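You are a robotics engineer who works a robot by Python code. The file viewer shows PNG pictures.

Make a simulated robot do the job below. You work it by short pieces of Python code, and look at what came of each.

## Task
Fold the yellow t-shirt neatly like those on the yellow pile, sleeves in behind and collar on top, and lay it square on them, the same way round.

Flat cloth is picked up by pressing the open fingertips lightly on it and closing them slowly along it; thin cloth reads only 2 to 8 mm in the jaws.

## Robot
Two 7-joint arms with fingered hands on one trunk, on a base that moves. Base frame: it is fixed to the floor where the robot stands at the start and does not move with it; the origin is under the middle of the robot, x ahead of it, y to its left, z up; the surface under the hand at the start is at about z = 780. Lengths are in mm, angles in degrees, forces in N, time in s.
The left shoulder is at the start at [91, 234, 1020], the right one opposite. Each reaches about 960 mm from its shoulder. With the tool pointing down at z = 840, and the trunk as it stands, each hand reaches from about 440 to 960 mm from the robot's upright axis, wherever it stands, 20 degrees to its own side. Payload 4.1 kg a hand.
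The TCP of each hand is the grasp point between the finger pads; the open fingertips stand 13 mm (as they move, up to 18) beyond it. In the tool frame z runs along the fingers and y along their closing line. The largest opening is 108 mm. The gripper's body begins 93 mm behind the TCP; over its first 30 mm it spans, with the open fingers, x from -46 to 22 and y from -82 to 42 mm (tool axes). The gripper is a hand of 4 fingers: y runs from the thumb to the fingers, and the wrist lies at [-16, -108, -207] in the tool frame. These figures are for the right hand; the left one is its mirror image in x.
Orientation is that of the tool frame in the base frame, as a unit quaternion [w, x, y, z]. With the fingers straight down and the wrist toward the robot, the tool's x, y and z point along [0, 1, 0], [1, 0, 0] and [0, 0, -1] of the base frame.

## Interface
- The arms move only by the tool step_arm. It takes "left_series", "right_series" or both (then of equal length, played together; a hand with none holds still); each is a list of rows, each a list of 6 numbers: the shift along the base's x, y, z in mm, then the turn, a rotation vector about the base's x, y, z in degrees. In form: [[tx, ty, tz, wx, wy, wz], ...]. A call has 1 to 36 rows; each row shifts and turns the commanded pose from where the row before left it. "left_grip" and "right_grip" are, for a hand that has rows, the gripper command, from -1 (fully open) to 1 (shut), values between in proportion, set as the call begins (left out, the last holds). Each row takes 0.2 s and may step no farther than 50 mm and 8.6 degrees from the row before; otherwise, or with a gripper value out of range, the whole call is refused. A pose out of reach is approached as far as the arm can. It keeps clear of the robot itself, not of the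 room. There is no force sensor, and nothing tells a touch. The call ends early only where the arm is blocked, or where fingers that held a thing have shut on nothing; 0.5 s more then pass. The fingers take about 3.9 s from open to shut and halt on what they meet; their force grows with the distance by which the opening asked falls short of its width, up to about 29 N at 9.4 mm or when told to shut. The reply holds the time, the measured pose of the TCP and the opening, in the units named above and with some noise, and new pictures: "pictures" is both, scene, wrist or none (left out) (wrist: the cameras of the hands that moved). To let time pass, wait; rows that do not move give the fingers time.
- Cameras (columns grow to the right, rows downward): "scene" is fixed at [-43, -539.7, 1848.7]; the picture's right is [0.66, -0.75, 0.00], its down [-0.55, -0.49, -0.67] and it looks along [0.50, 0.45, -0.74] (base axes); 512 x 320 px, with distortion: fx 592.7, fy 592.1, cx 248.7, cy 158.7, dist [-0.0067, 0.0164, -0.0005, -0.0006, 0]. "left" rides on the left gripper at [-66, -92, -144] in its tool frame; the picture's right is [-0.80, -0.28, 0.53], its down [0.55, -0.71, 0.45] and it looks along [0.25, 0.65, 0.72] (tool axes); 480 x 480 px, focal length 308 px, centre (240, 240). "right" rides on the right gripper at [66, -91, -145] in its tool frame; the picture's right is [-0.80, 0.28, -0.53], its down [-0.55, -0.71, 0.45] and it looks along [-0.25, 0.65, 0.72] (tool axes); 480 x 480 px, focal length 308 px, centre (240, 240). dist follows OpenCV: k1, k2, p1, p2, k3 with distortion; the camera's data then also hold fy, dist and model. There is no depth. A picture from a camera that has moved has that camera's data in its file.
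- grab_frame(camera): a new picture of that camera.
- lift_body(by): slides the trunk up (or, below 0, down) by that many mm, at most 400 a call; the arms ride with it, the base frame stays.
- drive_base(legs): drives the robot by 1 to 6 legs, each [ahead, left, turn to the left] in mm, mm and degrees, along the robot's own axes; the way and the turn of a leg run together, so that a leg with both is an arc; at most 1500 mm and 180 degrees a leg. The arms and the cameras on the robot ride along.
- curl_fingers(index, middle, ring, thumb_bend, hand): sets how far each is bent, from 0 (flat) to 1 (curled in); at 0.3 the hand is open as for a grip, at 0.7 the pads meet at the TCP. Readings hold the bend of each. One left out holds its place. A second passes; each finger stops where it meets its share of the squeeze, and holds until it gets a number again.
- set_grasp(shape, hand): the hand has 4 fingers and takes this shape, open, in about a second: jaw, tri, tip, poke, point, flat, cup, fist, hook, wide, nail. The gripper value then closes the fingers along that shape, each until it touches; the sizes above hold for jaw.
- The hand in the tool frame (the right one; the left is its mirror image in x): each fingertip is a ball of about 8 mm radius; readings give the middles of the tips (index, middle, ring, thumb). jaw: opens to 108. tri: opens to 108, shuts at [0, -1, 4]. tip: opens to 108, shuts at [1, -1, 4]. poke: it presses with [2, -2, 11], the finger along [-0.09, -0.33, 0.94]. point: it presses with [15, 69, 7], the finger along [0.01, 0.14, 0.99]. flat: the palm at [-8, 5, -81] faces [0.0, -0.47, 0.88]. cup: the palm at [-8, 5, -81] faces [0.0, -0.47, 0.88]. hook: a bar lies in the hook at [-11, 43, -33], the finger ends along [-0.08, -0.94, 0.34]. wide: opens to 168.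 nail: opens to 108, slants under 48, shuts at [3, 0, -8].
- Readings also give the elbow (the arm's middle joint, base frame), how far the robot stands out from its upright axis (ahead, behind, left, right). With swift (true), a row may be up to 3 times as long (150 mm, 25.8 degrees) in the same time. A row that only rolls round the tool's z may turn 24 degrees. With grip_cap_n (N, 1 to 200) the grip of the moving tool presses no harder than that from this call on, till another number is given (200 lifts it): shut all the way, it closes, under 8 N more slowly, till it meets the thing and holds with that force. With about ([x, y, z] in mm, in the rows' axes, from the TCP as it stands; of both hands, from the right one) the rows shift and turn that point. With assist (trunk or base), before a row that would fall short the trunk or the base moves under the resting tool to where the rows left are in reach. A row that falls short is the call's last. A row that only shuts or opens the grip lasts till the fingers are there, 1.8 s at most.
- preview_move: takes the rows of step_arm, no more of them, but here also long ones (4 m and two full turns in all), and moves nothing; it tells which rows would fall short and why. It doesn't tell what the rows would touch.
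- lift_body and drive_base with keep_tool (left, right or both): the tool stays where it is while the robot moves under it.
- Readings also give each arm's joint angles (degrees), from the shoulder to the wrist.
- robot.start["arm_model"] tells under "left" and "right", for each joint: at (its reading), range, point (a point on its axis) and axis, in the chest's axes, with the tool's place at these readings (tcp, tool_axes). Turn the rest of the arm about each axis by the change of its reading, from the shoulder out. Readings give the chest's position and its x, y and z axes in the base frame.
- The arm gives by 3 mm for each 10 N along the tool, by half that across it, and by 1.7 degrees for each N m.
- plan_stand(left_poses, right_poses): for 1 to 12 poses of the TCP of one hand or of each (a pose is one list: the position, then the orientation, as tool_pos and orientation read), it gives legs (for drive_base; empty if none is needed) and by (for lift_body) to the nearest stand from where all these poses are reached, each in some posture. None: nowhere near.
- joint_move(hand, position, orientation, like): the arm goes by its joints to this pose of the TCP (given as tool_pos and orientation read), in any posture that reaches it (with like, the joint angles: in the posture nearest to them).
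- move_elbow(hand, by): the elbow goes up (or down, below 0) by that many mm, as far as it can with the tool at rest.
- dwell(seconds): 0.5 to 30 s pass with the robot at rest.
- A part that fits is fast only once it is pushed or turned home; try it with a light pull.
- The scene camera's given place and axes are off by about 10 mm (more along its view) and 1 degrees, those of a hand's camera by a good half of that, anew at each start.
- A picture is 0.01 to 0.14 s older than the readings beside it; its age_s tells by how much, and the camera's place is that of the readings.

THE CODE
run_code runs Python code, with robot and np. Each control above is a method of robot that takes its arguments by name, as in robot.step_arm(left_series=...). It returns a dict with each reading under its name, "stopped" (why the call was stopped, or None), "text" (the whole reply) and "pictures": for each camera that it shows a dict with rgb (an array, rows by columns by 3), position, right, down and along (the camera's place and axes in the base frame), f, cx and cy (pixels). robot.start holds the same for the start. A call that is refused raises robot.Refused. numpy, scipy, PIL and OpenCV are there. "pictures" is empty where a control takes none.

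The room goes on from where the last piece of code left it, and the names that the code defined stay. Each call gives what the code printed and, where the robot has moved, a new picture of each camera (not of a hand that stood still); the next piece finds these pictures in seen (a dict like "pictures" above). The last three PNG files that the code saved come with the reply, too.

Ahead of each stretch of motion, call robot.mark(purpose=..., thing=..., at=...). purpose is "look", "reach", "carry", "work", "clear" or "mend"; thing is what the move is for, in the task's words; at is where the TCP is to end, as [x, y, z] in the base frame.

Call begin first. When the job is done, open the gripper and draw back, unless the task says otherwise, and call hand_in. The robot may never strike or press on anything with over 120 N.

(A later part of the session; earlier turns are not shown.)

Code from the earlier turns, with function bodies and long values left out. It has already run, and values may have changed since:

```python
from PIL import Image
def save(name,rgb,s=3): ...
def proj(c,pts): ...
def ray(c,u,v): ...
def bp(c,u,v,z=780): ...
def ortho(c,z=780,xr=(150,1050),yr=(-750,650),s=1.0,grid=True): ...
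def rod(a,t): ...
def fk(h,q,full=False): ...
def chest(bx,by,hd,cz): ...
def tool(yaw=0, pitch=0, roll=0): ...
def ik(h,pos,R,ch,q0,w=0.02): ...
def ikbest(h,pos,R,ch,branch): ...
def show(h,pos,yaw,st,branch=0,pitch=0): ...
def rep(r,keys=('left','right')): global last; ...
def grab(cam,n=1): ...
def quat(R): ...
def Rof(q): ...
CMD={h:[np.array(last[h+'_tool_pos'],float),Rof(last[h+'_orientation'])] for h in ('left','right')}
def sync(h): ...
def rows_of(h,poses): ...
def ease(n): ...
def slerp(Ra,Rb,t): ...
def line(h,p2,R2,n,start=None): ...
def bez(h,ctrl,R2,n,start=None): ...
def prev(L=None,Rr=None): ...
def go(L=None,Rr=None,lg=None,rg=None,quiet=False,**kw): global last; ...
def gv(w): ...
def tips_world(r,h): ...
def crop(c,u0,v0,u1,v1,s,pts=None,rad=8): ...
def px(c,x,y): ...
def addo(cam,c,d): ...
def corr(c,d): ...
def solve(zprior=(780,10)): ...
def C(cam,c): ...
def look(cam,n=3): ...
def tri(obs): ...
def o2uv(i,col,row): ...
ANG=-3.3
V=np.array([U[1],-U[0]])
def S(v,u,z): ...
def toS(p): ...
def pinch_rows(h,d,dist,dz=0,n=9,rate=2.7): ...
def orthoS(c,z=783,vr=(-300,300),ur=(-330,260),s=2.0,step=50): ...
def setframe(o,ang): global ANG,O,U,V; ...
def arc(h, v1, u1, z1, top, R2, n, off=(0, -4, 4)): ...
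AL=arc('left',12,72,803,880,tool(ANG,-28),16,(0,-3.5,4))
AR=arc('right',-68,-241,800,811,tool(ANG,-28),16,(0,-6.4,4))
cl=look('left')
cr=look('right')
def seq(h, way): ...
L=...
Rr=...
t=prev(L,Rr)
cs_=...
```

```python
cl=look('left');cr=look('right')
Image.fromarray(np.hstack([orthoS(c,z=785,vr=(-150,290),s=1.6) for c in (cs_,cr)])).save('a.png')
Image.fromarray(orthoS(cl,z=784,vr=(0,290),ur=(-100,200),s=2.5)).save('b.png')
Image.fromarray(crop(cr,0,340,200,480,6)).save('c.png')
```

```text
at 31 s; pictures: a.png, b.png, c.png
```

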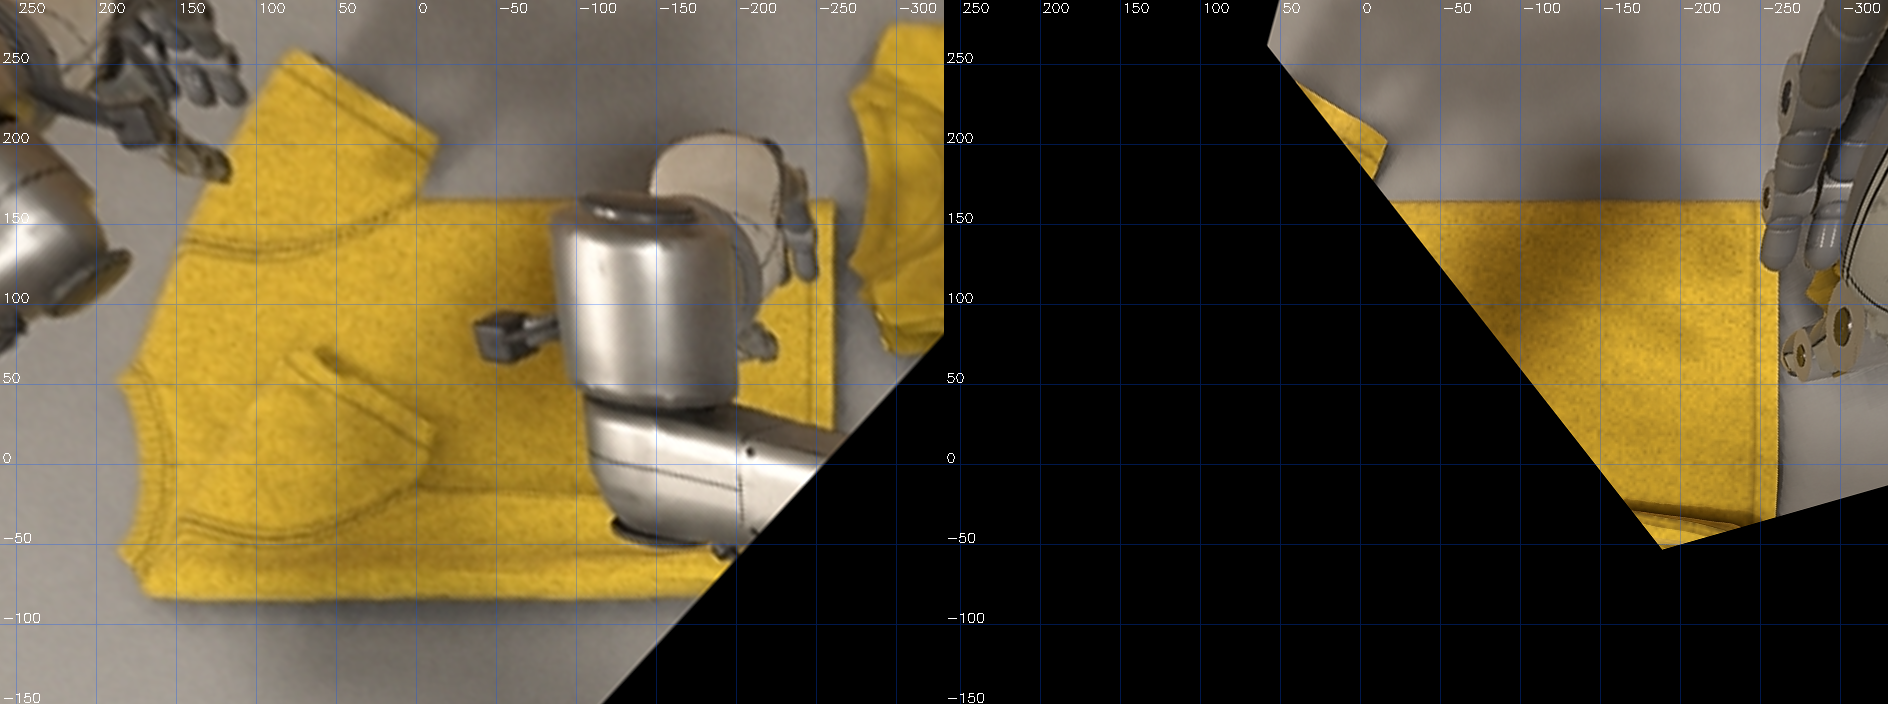

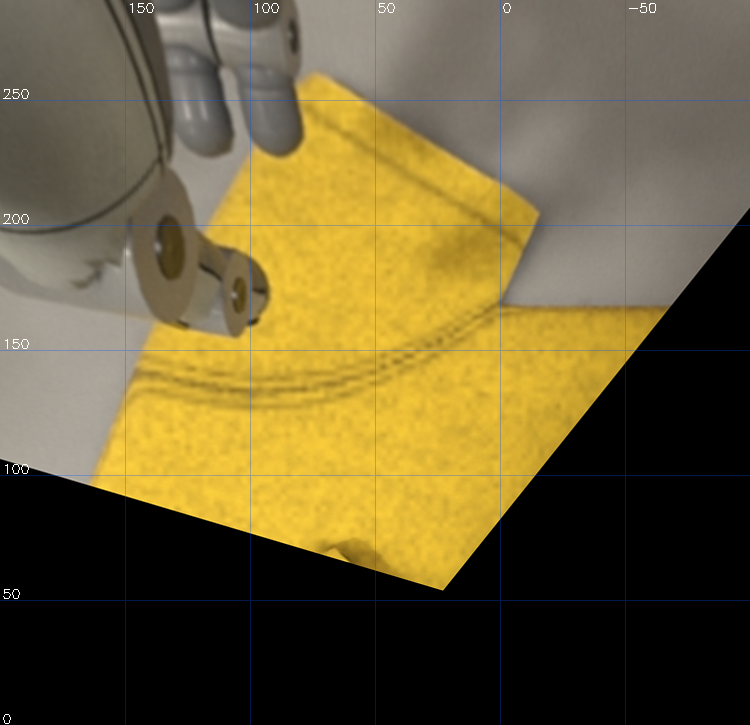

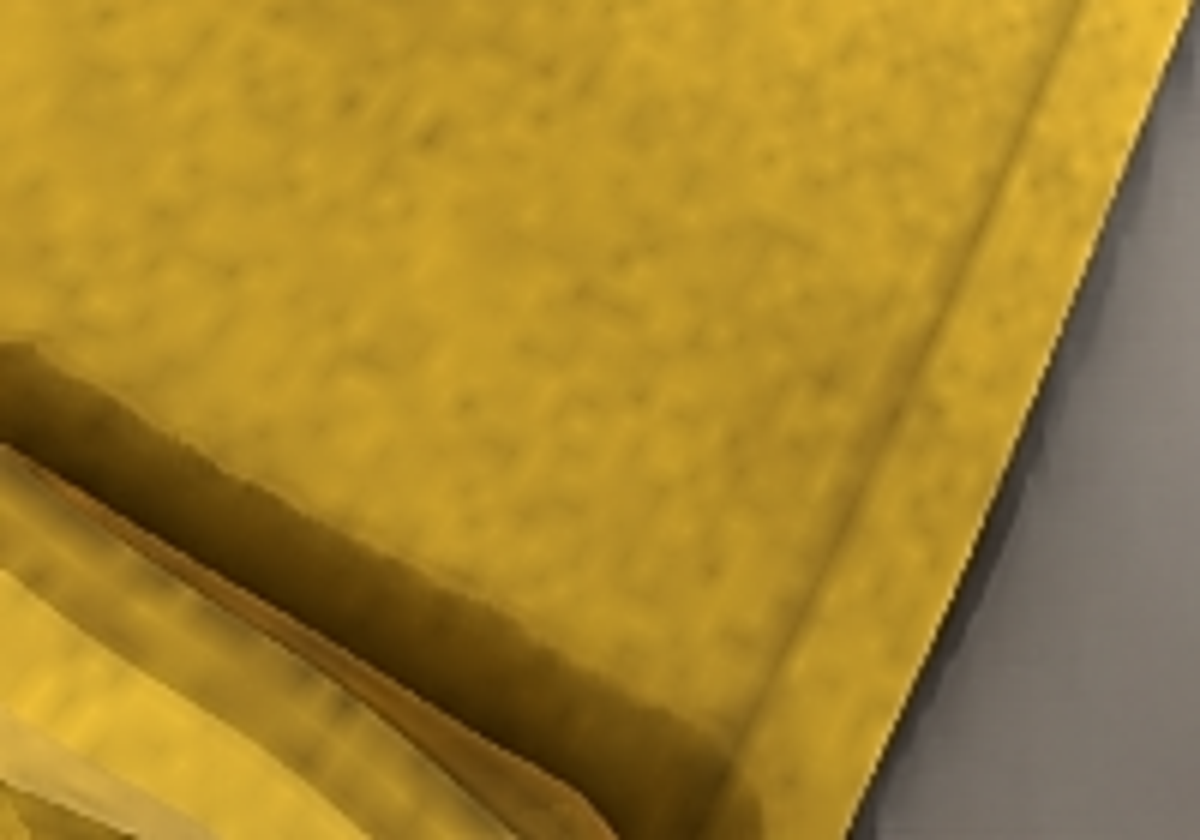

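```python
L=bez('left',[S(215,66,860),S(215.5,66,800)],tool(ANG),6);L+=line('left',S(215.5,66,792.3),tool(ANG),2,start=L[-1])
Rr=bez('right',[S(140,-232,865),S(140,-232,800)],tool(ANG,1.5),6);Rr+=line('right',S(140,-232,792.5),tool(ANG,1.5),2,start=Rr[-1])
t=prev(L,Rr)
if 'every row' in t:
    robot.mark(purpose='reach',thing='far sleeve and far hem corner of the yellow t-shirt',at=[float(a) for a in L[-1][0]])
    r=go(L,Rr,lg=gv(41),rg=gv(35))
    for h in ('left','right'): print(h,[list(toS(p))+[round(p[2],1)] for p in tips_world(last,h)])
    cl=look('left');cr=look('right')
    Image.fromarray(np.hstack([crop(cl,170,170,400,400,4),crop(cr,110,170,340,400,4)])).save('a.png')
```

```text
left_series 8 max step 20.1 0.0
right_series 8 max step 25.3 0.3
left hand would fall short: row 6 (row 6: the arm is stretched; short by 6.0 mm and 0.0 degrees; the last pose is in reach with the trunk moved by -50.0 mm; with assist the robot looks for a place from which the rows are in reach)
left fingertips at the last pose, as now bent (base frame): [[710.0, 32.0, 789.0], [711.0, 50.0, 789.0], [713.0, 68.0, 793.0], [669.0, 45.0, 790.0]]
right fingertips at the last pose, as now bent (base frame): [[614.0, -242.0, 789.0], [613.0, -261.0, 789.0], [612.0, -278.0, 792.0], [571.0, -248.0, 789.0]]
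at 31 s; pictures: scene
```

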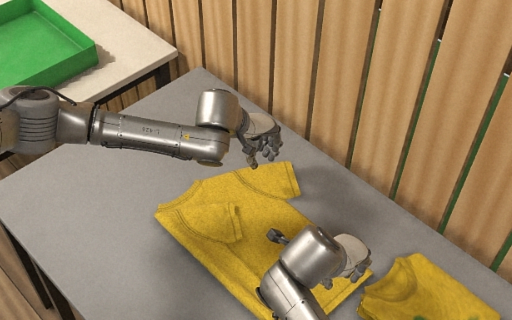

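```python
robot.mark(purpose='reach',thing='far sleeve and far hem corner of the yellow t-shirt',at=[float(a) for a in S(215.5,66,792.3)])
r=robot.drive_base(legs=[[65,0,0]]);rep(r)
sync('left');sync('right')
cs_=look('scene');cl=look('left');cr=look('right')
Image.fromarray(np.hstack([orthoS(c,z=784,vr=(-150,290),s=1.6) for c in (cs_,cr)])).save('a.png')
Image.fromarray(orthoS(cl,z=784,vr=(100,290),ur=(-100,200),s=2.5)).save('b.png')
L=bez('left',[S(215.5,66,850),S(215.5,66,800)],tool(ANG),5);L+=line('left',S(215.5,66,792.3),tool(ANG),2,start=L[-1])
Rr=bez('right',[S(140,-232,850),S(140,-232,800)],tool(ANG,1.5),5);Rr+=line('right',S(140,-232,792.5),tool(ANG,1.5),2,start=Rr[-1])
t=prev(L,Rr)
```

```text
t 32.3 stopped None base [-95.9, -101.1, 0.2] chest [-88.9, -102.9, 1314.1]
left [699.2, 52.6, 871.0] [0.0, 0.735, 0.678, 0.002] w 27.2 q [54.2, 30.9, -66.8, 69.9, 32.9, -51.6, 57.1]
   tips [[-9.4, 21.0, 4.3], [10.0, 21.1, 4.3], [27.4, 22.0, 0.5], [1.3, -20.9, 3.1]] [0.6, 0.6, 0.6, 0.6]
right [571.4, -250.8, 870.3] [0.0, 0.733, 0.68, -0.001] w 26.5 q [45.1, 40.7, -70.0, 99.9, 19.2, -70.3, 81.6]
   tips [[8.8, 21.3, 4.5], [-10.8, 20.6, 3.4], [-27.1, 20.6, 1.2], [-0.5, -22.5, 3.2]] [0.61, 0.6, 0.6, 0.61]
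left_series 7 max step 18.1 0.1
right_series 7 max step 18.7 0.4
every row is in reach
left fingertips at the last pose, as now bent (base frame): [[711.0, 33.0, 788.0], [713.0, 52.0, 788.0], [714.0, 70.0, 792.0], [670.0, 46.0, 789.0]]
right fingertips at the last pose, as now bent (base frame): [[615.0, -240.0, 789.0], [614.0, -259.0, 789.0], [612.0, -276.0, 792.0], [571.0, -247.0, 789.0]]
at 32 s; pictures: scene, right, left, a.png, b.png
```

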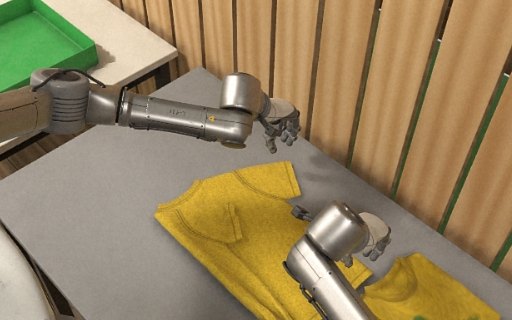

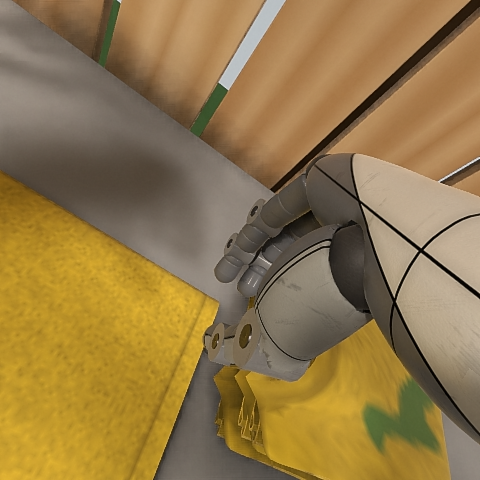

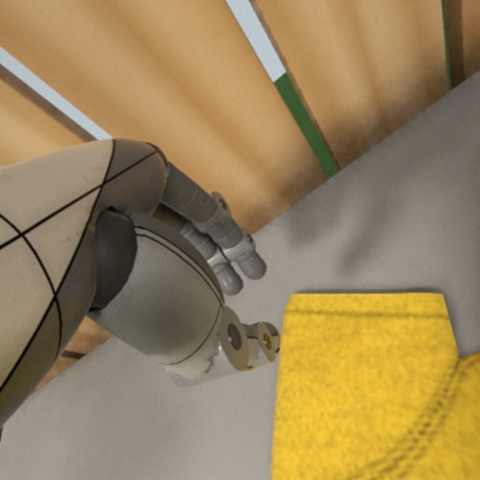

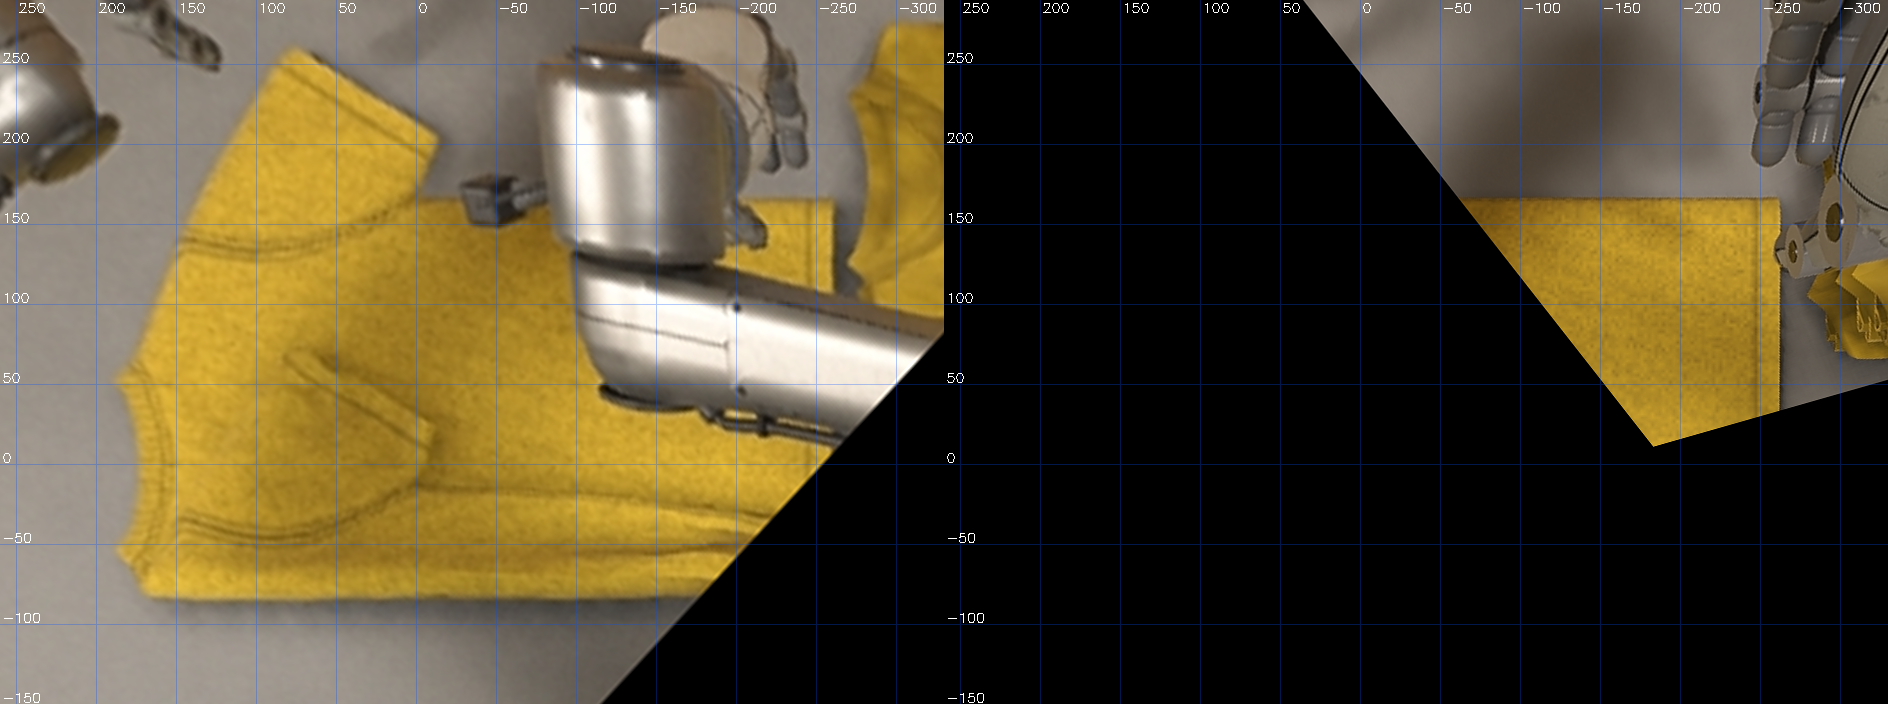

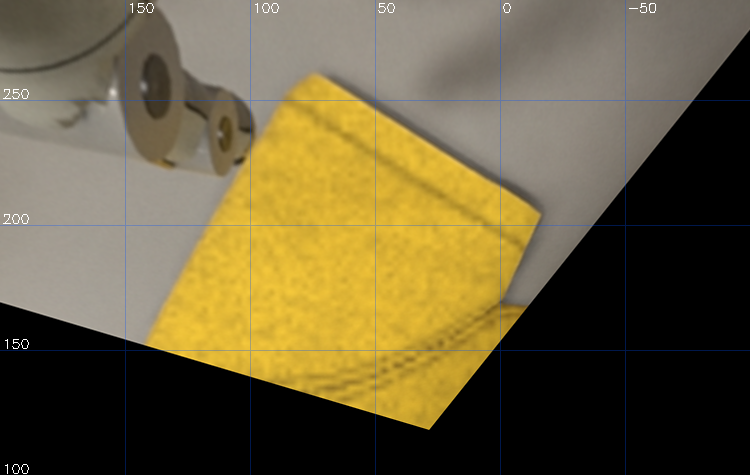

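```python
import time
r=go(L,Rr,lg=gv(41),rg=gv(35))
def tipsS():
    for h in ('left','right'): print(h,[[float(a) for a in toS(p)]+[round(float(p[2]),1)] for p in tips_world(last,h)])
tipsS()
cl=look('left');cr=look('right')
Image.fromarray(np.hstack([crop(cl,170,170,400,400,4),crop(cr,110,170,340,400,4)])).save('a.png')
```

```text
t 34.1 stopped None base [-96.0, -101.1, 0.2] chest [-90.3, -103.1, 1314.6]
left [691.5, 43.1, 794.4] [0.001, 0.735, 0.678, 0.002] w 40.8 q [50.4, 23.9, -68.0, 57.6, 27.9, -43.1, 57.5]
   tips [[-8.7, 28.4, 4.9], [9.6, 27.6, 3.9], [27.5, 29.6, 0.1], [2.5, -29.3, 3.1]] [0.55, 0.55, 0.55, 0.55]
right [592.6, -248.4, 794.7] [0.01, 0.732, 0.681, 0.008] w 33.7 q [42.4, 34.2, -72.4, 84.5, 12.9, -59.7, 82.4]
   tips [[9.2, 25.2, 4.0], [-10.3, 24.9, 4.6], [-27.7, 25.5, 0.7], [-1.0, -25.7, 3.0]] [0.57, 0.57, 0.57, 0.58]
   left meas-cmd [ 0.5 -0.1  2.1] rot [ 0.1 -0.2 -0.2] w 40.8
   right meas-cmd [ 0.  -0.4  2.2] rot [-0.1  0.   0.3] w 33.7
left [[244.4, 57.1, 789.6], [243.7, 75.4, 790.6], [245.7, 93.3, 794.5], [186.7, 68.5, 791.2]]
right [[165.3, -223.0, 791.3], [165.1, -242.5, 790.8], [165.7, -259.9, 794.7], [114.4, -233.5, 791.0]]
at 34 s; pictures: scene, right, left, a.png
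```

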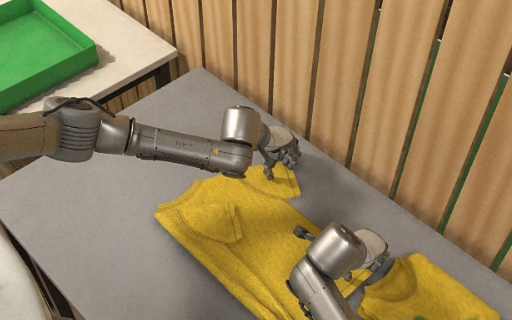

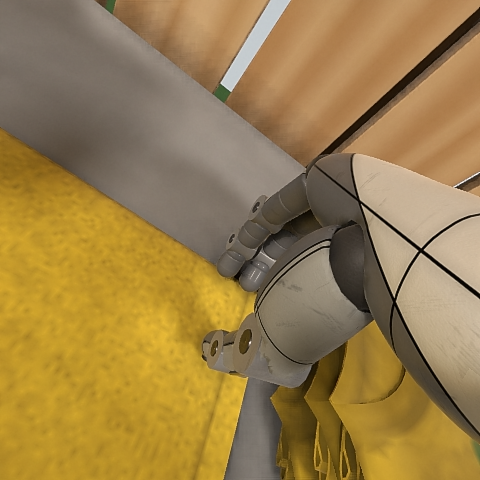

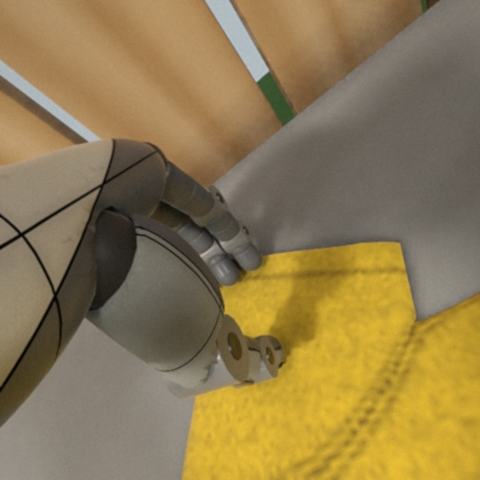

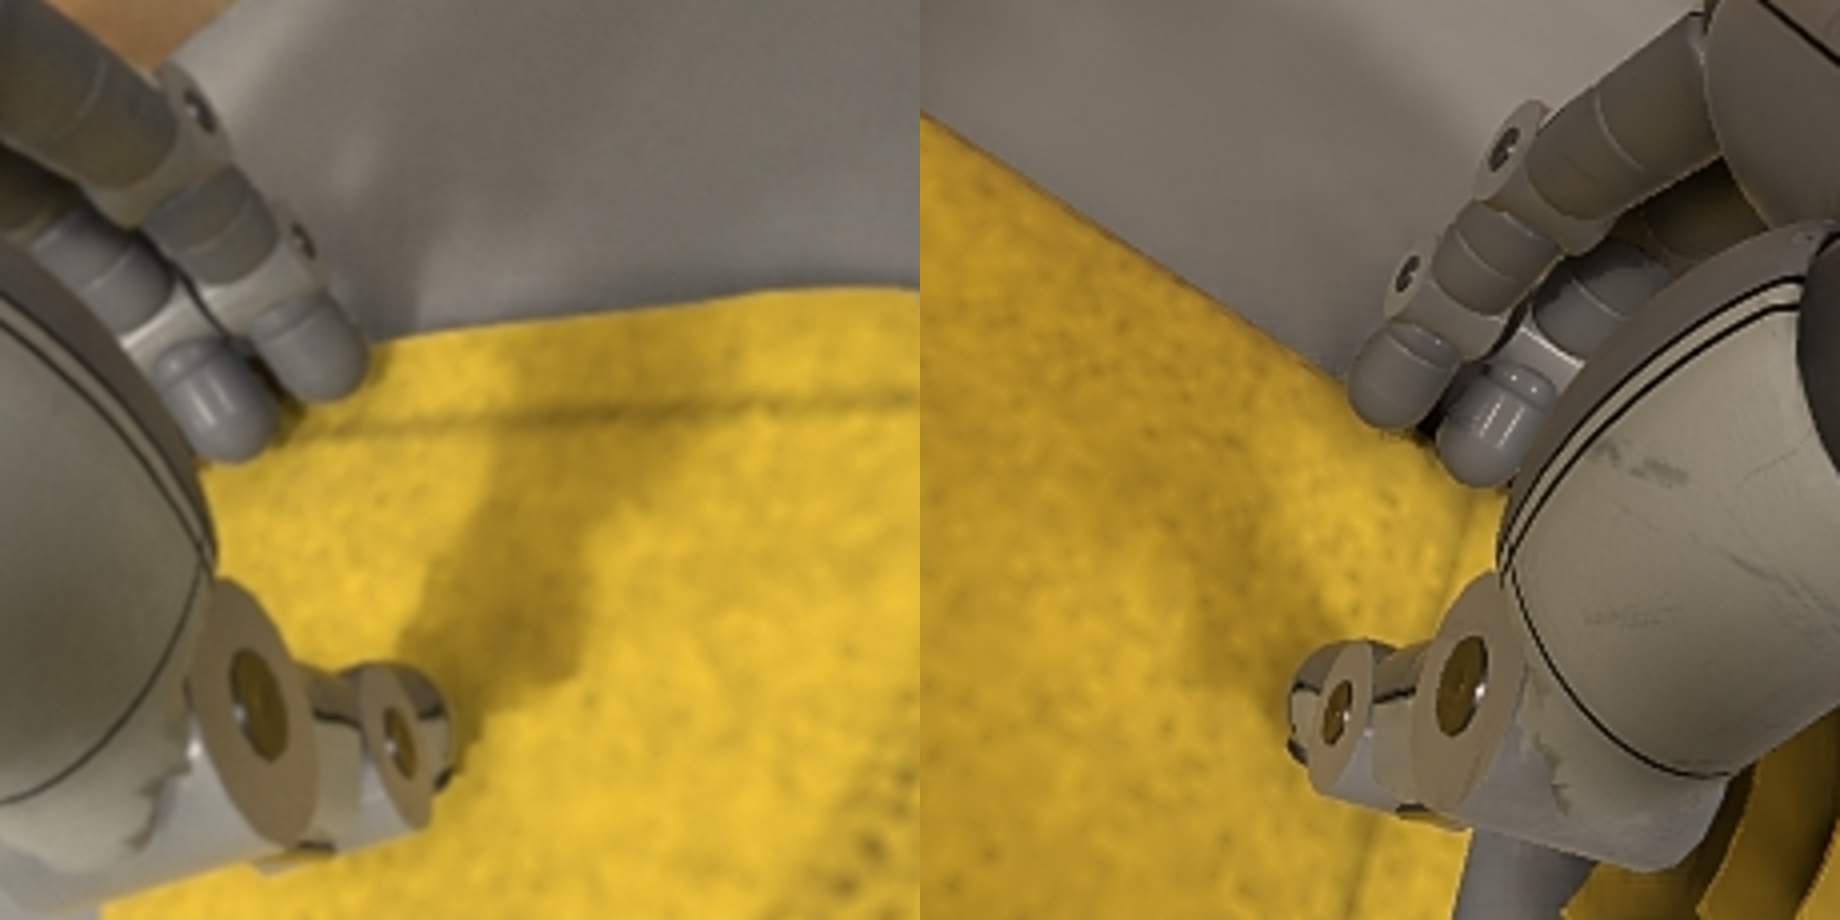

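```python
r=go(pinch_rows('left',-V,18,-0.3,n=8,rate=3.2),pinch_rows('right',-V,13,0,n=8,rate=3.0),lg=1,rg=1)
tipsS()
cs_=look('scene');cl=look('left');cr=look('right')
Image.fromarray(np.hstack([crop(cl,170,170,400,400,4),crop(cr,110,170,340,400,4)])).save('a.png')
Image.fromarray(orthoS(cs_,z=785,vr=(-150,290),s=2)).save('b.png')
```

```text
t 36.1 stopped None base [-96.0, -101.1, 0.2] chest [-90.2, -102.9, 1314.4]
left [674.1, 44.2, 794.7] [0.0, 0.735, 0.678, 0.002] w 0.3 q [48.3, 26.0, -67.3, 63.4, 25.2, -45.7, 59.6]
   tips [[-8.8, 8.9, 4.2], [10.5, 2.2, 5.2], [27.8, 1.2, 1.0], [0.2, -11.7, 3.1]] [0.69, 0.71, 0.71, 0.68]
right [581.1, -246.7, 795.6] [0.01, 0.733, 0.681, 0.008] w 0.0 q [41.3, 34.8, -72.2, 86.9, 11.6, -61.1, 83.2]
   tips [[9.2, 4.4, 5.0], [-9.7, 3.3, 6.2], [-27.0, -0.1, 0.7], [0.1, -11.9, 4.9]] [0.7, 0.7, 0.72, 0.7]
   left meas-cmd [ 1.1 -0.4  2.7] rot [ 0.2 -0.2 -0.2] w 0.3
   right meas-cmd [1.5 0.3 3.1] rot [-0.1  0.   0.2] w 0.0
left [[207.5, 56.9, 790.5], [200.8, 76.2, 789.5], [199.9, 93.5, 793.8], [186.9, 65.9, 791.6]]
right [[132.9, -222.4, 790.7], [131.9, -241.3, 789.5], [128.5, -258.6, 794.9], [116.7, -231.5, 790.4]]
at 37 s; pictures: scene, right, left, a.png, b.png
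```

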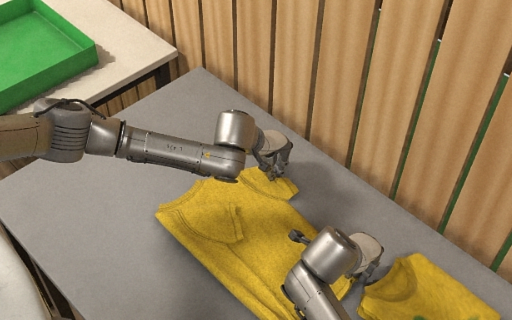

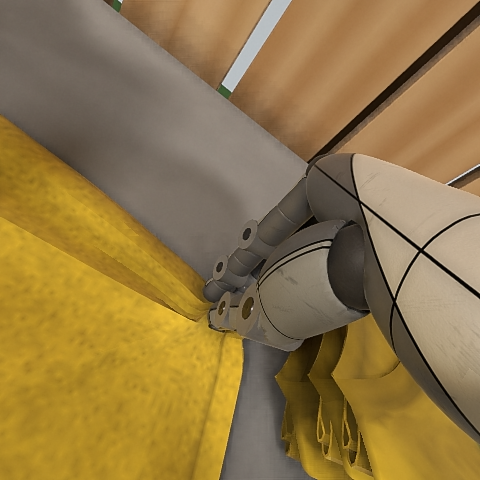

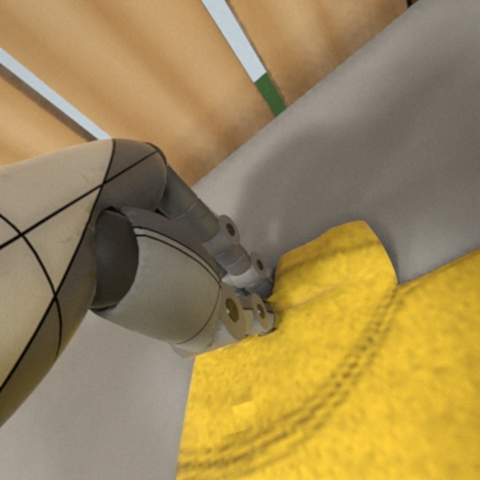

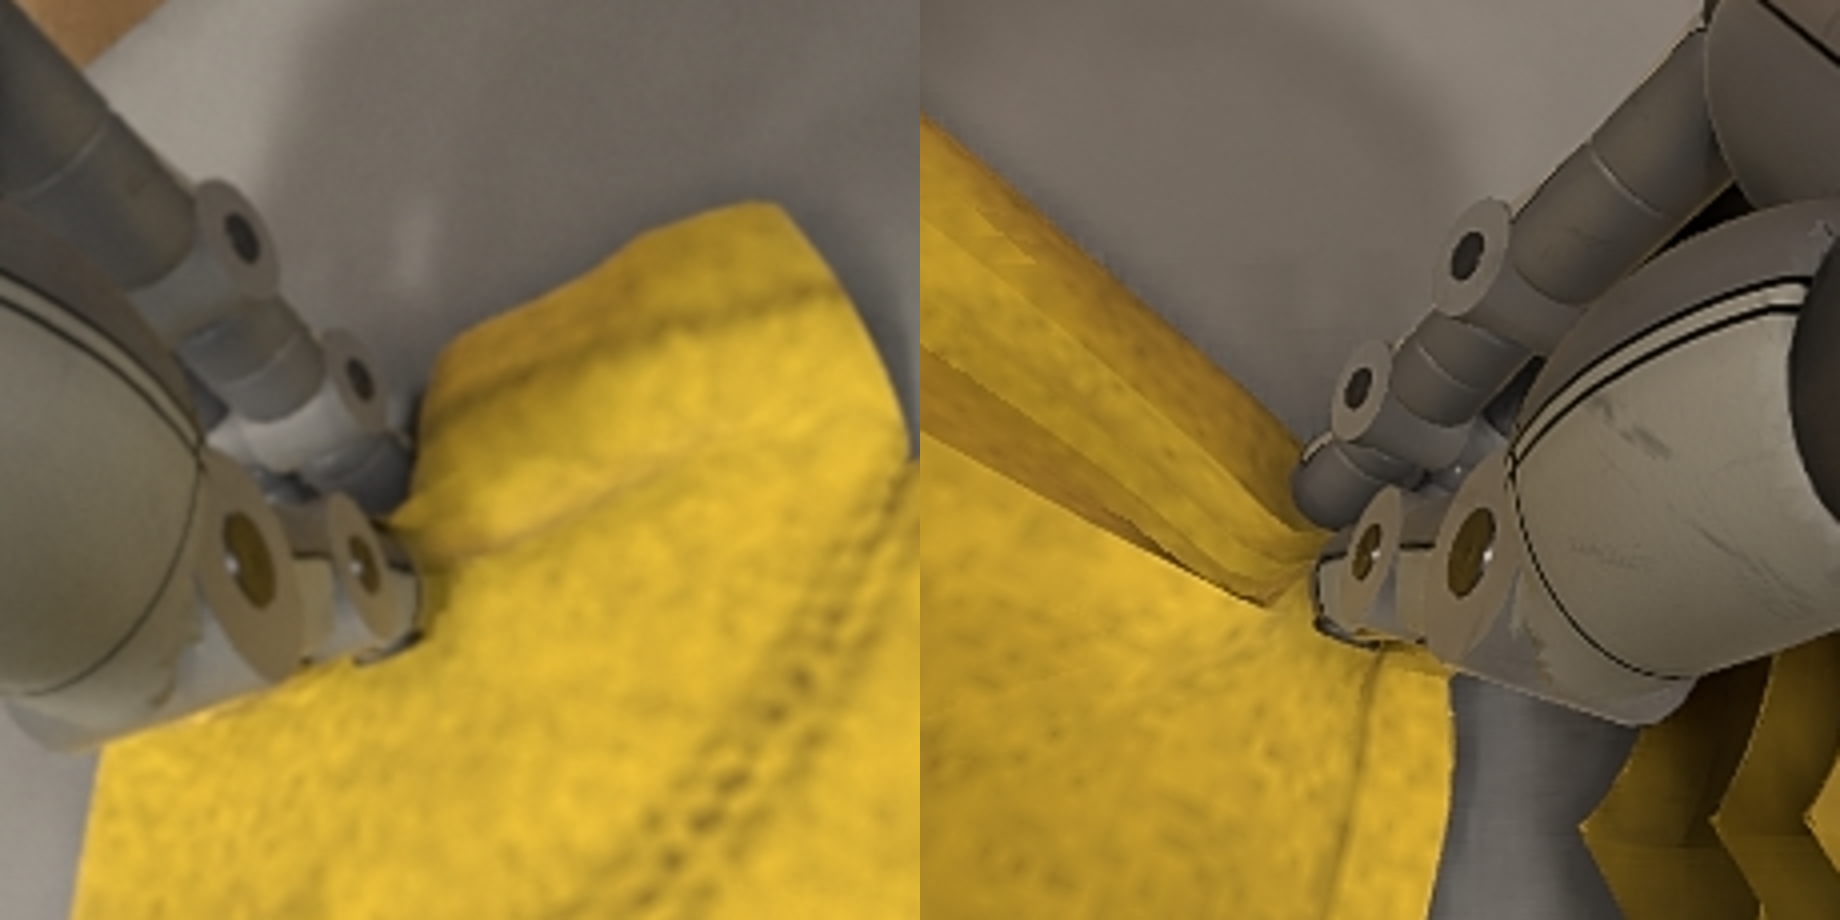

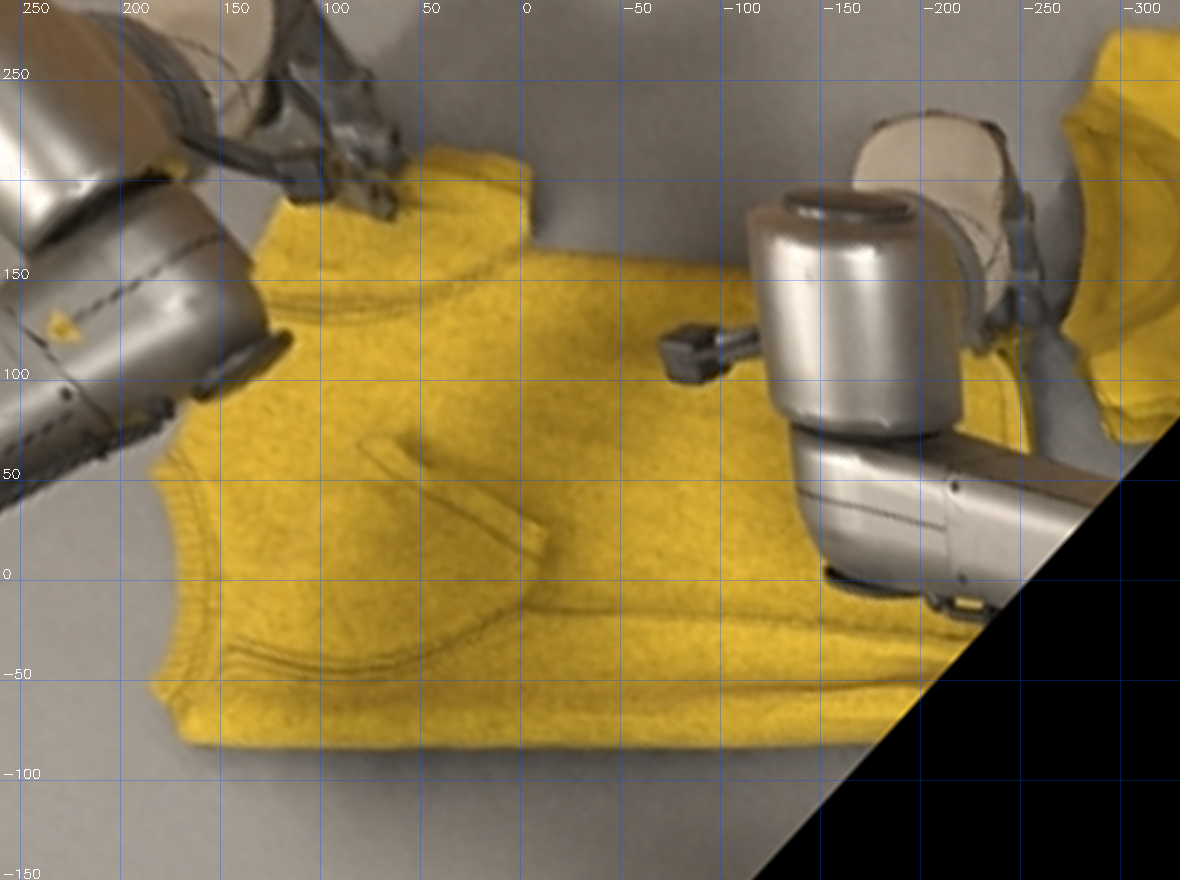

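```python
AL=arc('left',4,66,810,872,tool(ANG,30),15,(0,-3.5,4));AR=arc('right',73,-232,801,812,tool(ANG,30),15,(0,-4,4))
t=prev(AL,AR)
if 'every row' in t:
    robot.mark(purpose='work',thing='fold the far side and sleeve of the yellow t-shirt onto its back',at=[float(a) for a in AL[-1][0]])
    r=go(AL,AR)
    cs_=look('scene');cl=look('left');cr=look('right')
    Image.fromarray(np.hstack([orthoS(c,z=787,vr=(-150,200),s=1.6) for c in (cs_,cr)])).save('a.png')
    Image.fromarray(orthoS(cl,z=787,vr=(-150,200),s=1.6)).save('b.png')
```

```text
left_series 15 max step 23.5 2.5
right_series 15 max step 6.6 2.4
every row is in reach
left fingertips at the last pose, as now bent (base frame): [[486.0, 50.0, 813.0], [487.0, 67.0, 812.0], [483.0, 87.0, 815.0], [474.0, 59.0, 807.0]]
right fingertips at the last pose, as now bent (base frame): [[535.0, -233.0, 804.0], [533.0, -250.0, 804.0], [526.0, -269.0, 805.0], [523.0, -241.0, 798.0]]
t 40.6 stopped None base [-96.0, -101.1, 0.2] chest [-91.0, -102.4, 1314.2]
left [481.0, 60.0, 815.1] [0.189, 0.709, 0.656, 0.177] w 0.0 q [14.0, 38.0, -61.4, 98.0, -43.8, -49.9, 94.7]
   tips [[-8.9, 5.6, 5.3], [7.8, 3.0, 6.2], [27.6, -0.3, -0.8], [-0.9, -9.5, 4.0]] [0.69, 0.7, 0.72, 0.7]
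right [527.4, -242.8, 806.2] [0.191, 0.708, 0.657, 0.174] w 0.0 q [27.3, 35.1, -74.5, 90.6, -36.4, -64.5, 105.9]
   tips [[10.5, 4.7, 4.9], [-10.6, 0.9, 4.4], [-27.0, -0.1, 0.7], [0.1, -5.7, 4.1]] [0.69, 0.71, 0.72, 0.7]
   left meas-cmd [-0.1  0.5 -0.1] rot [ 0.2 -0.   0. ] w 0.0
   right meas-cmd [ 0.2  0.1 -0.3] rot [-0.3  0.1  0.1] w 0.0
at 41 s; pictures: scene, right, left, a.png, b.png
```

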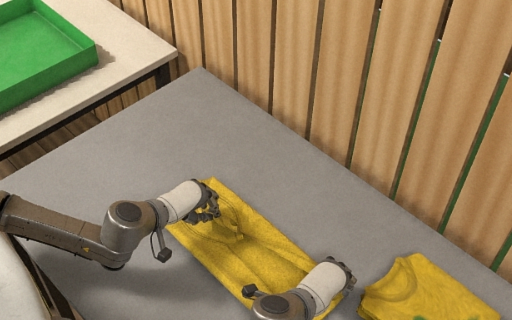

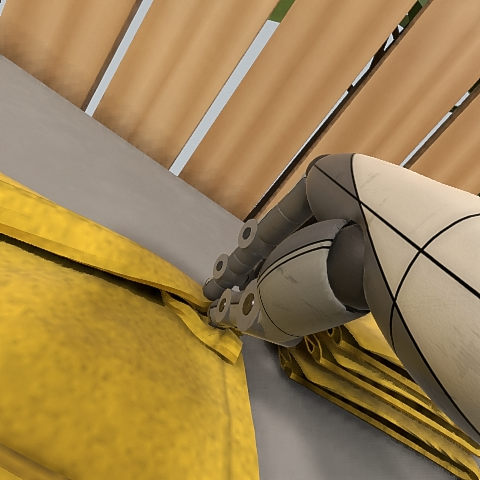

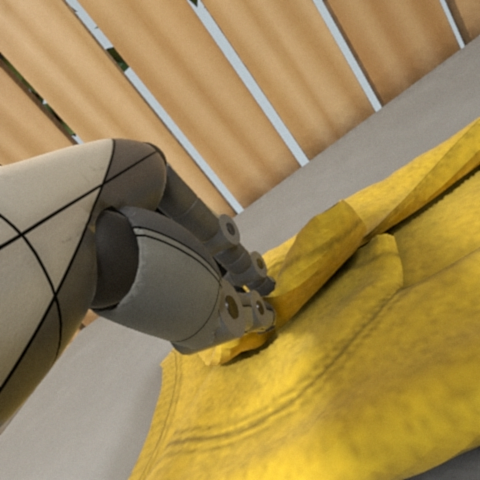

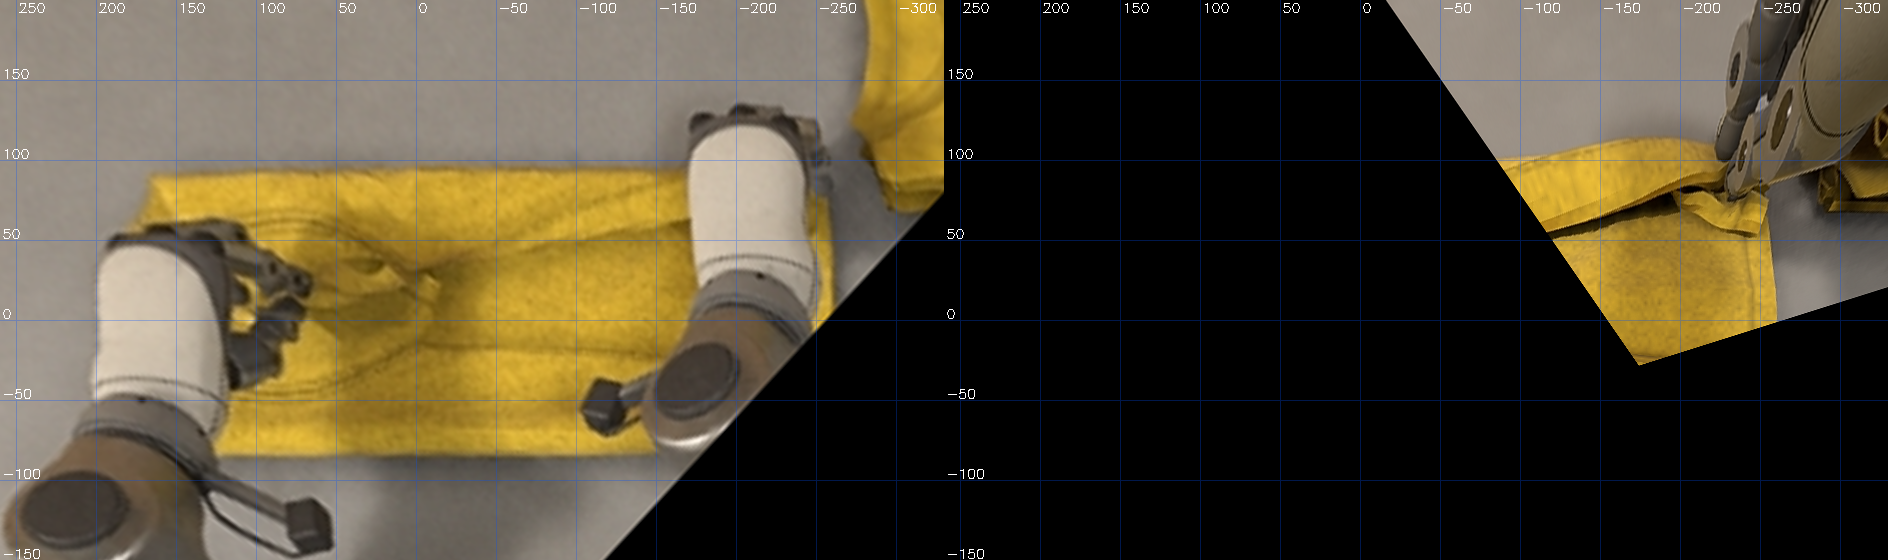

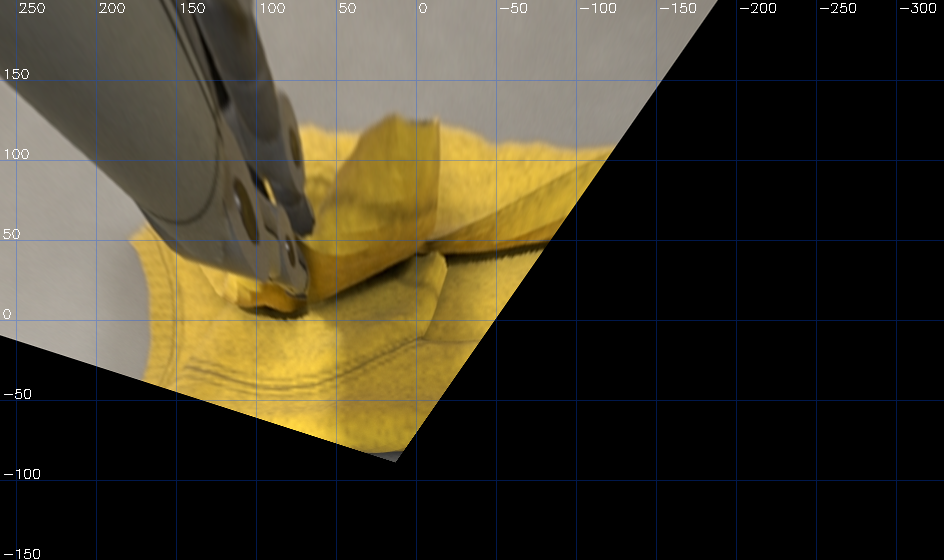

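```python
print(toS(CMD['left'][0]),CMD['left'][0][2],toS(CMD['right'][0]),CMD['right'][0][2])
L=seq('left',[(S(-10,62,816),tool(ANG,16),4),(S(-35,58,812),tool(ANG,4),3),(S(-78,56,812),tool(ANG,0),4),(S(-95,56,835),tool(ANG,0),2),(S(-100,50,900),tool(ANG,0),3)])
Rr=seq('right',[(S(59,-232,808),tool(ANG,16),4),(S(36,-232,803),tool(ANG,2),3),(S(2,-232,803),tool(ANG,-2),4),(S(-10,-232,830),tool(ANG,0),2),(S(-15,-232,900),tool(ANG,0),3)])
t=prev(L,Rr)
if 'every row' in t:
    robot.mark(purpose='clear',thing='far flap of the yellow t-shirt',at=[float(a) for a in L[-1][0]])
    r=go(L,Rr,lg=gv(26),rg=gv(26))
    cs_=look('scene');cl=look('left');cr=look('right')
    Image.fromarray(np.hstack([orthoS(c,z=789,vr=(-150,200),s=1.6) for c in (cs_,cl)])).save('a.png')
    Image.fromarray(orthoS(cr,z=789,vr=(-130,130),ur=(-300,0),s=3.5)).save('b.png')
```

```text
[ 5. 66.] 815.2141016151378 [  74.5 -232. ] 806.4641016151378
left_series 16 max step 21.8 4.0
right_series 16 max step 23.4 4.7
every row is in reach
left fingertips at the last pose, as now bent (base frame): [[380.0, 42.0, 895.0], [379.0, 59.0, 894.0], [377.0, 79.0, 900.0], [366.0, 51.0, 896.0]]
right fingertips at the last pose, as now bent (base frame): [[444.0, -225.0, 894.0], [439.0, -245.0, 895.0], [436.0, -262.0, 898.0], [433.0, -234.0, 895.0]]
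t 44.6 stopped None base [-96.0, -101.1, 0.2] chest [-90.5, -102.6, 1314.2]
left [375.1, 51.6, 900.8] [-0.001, 0.733, 0.68, -0.001] w 26.5 q [23.9, 46.4, -64.8, 133.1, 4.3, -85.4, 75.1]
   tips [[-8.7, 20.1, 3.6], [10.1, 21.3, 3.6], [28.4, 21.3, -0.1], [1.0, -21.9, 3.1]] [0.6, 0.6, 0.6, 0.6]
right [438.1, -235.7, 899.2] [0.0, 0.734, 0.679, -0.002] w 26.9 q [34.9, 43.3, -69.0, 124.0, 9.8, -88.3, 86.4]
   tips [[7.6, 20.7, 4.4], [-10.3, 21.5, 4.4], [-27.1, 21.8, 0.5], [-1.1, -22.0, 2.5]] [0.61, 0.6, 0.6, 0.61]
   left meas-cmd [-0.1 -0.1  0.8] rot [0.  0.2 0.2] w 26.5
   right meas-cmd [ 0.   0.3 -0.8] rot [-0.2  0.2 -0. ] w 26.9
at 45 s; pictures: scene, right, left, a.png, b.png
```

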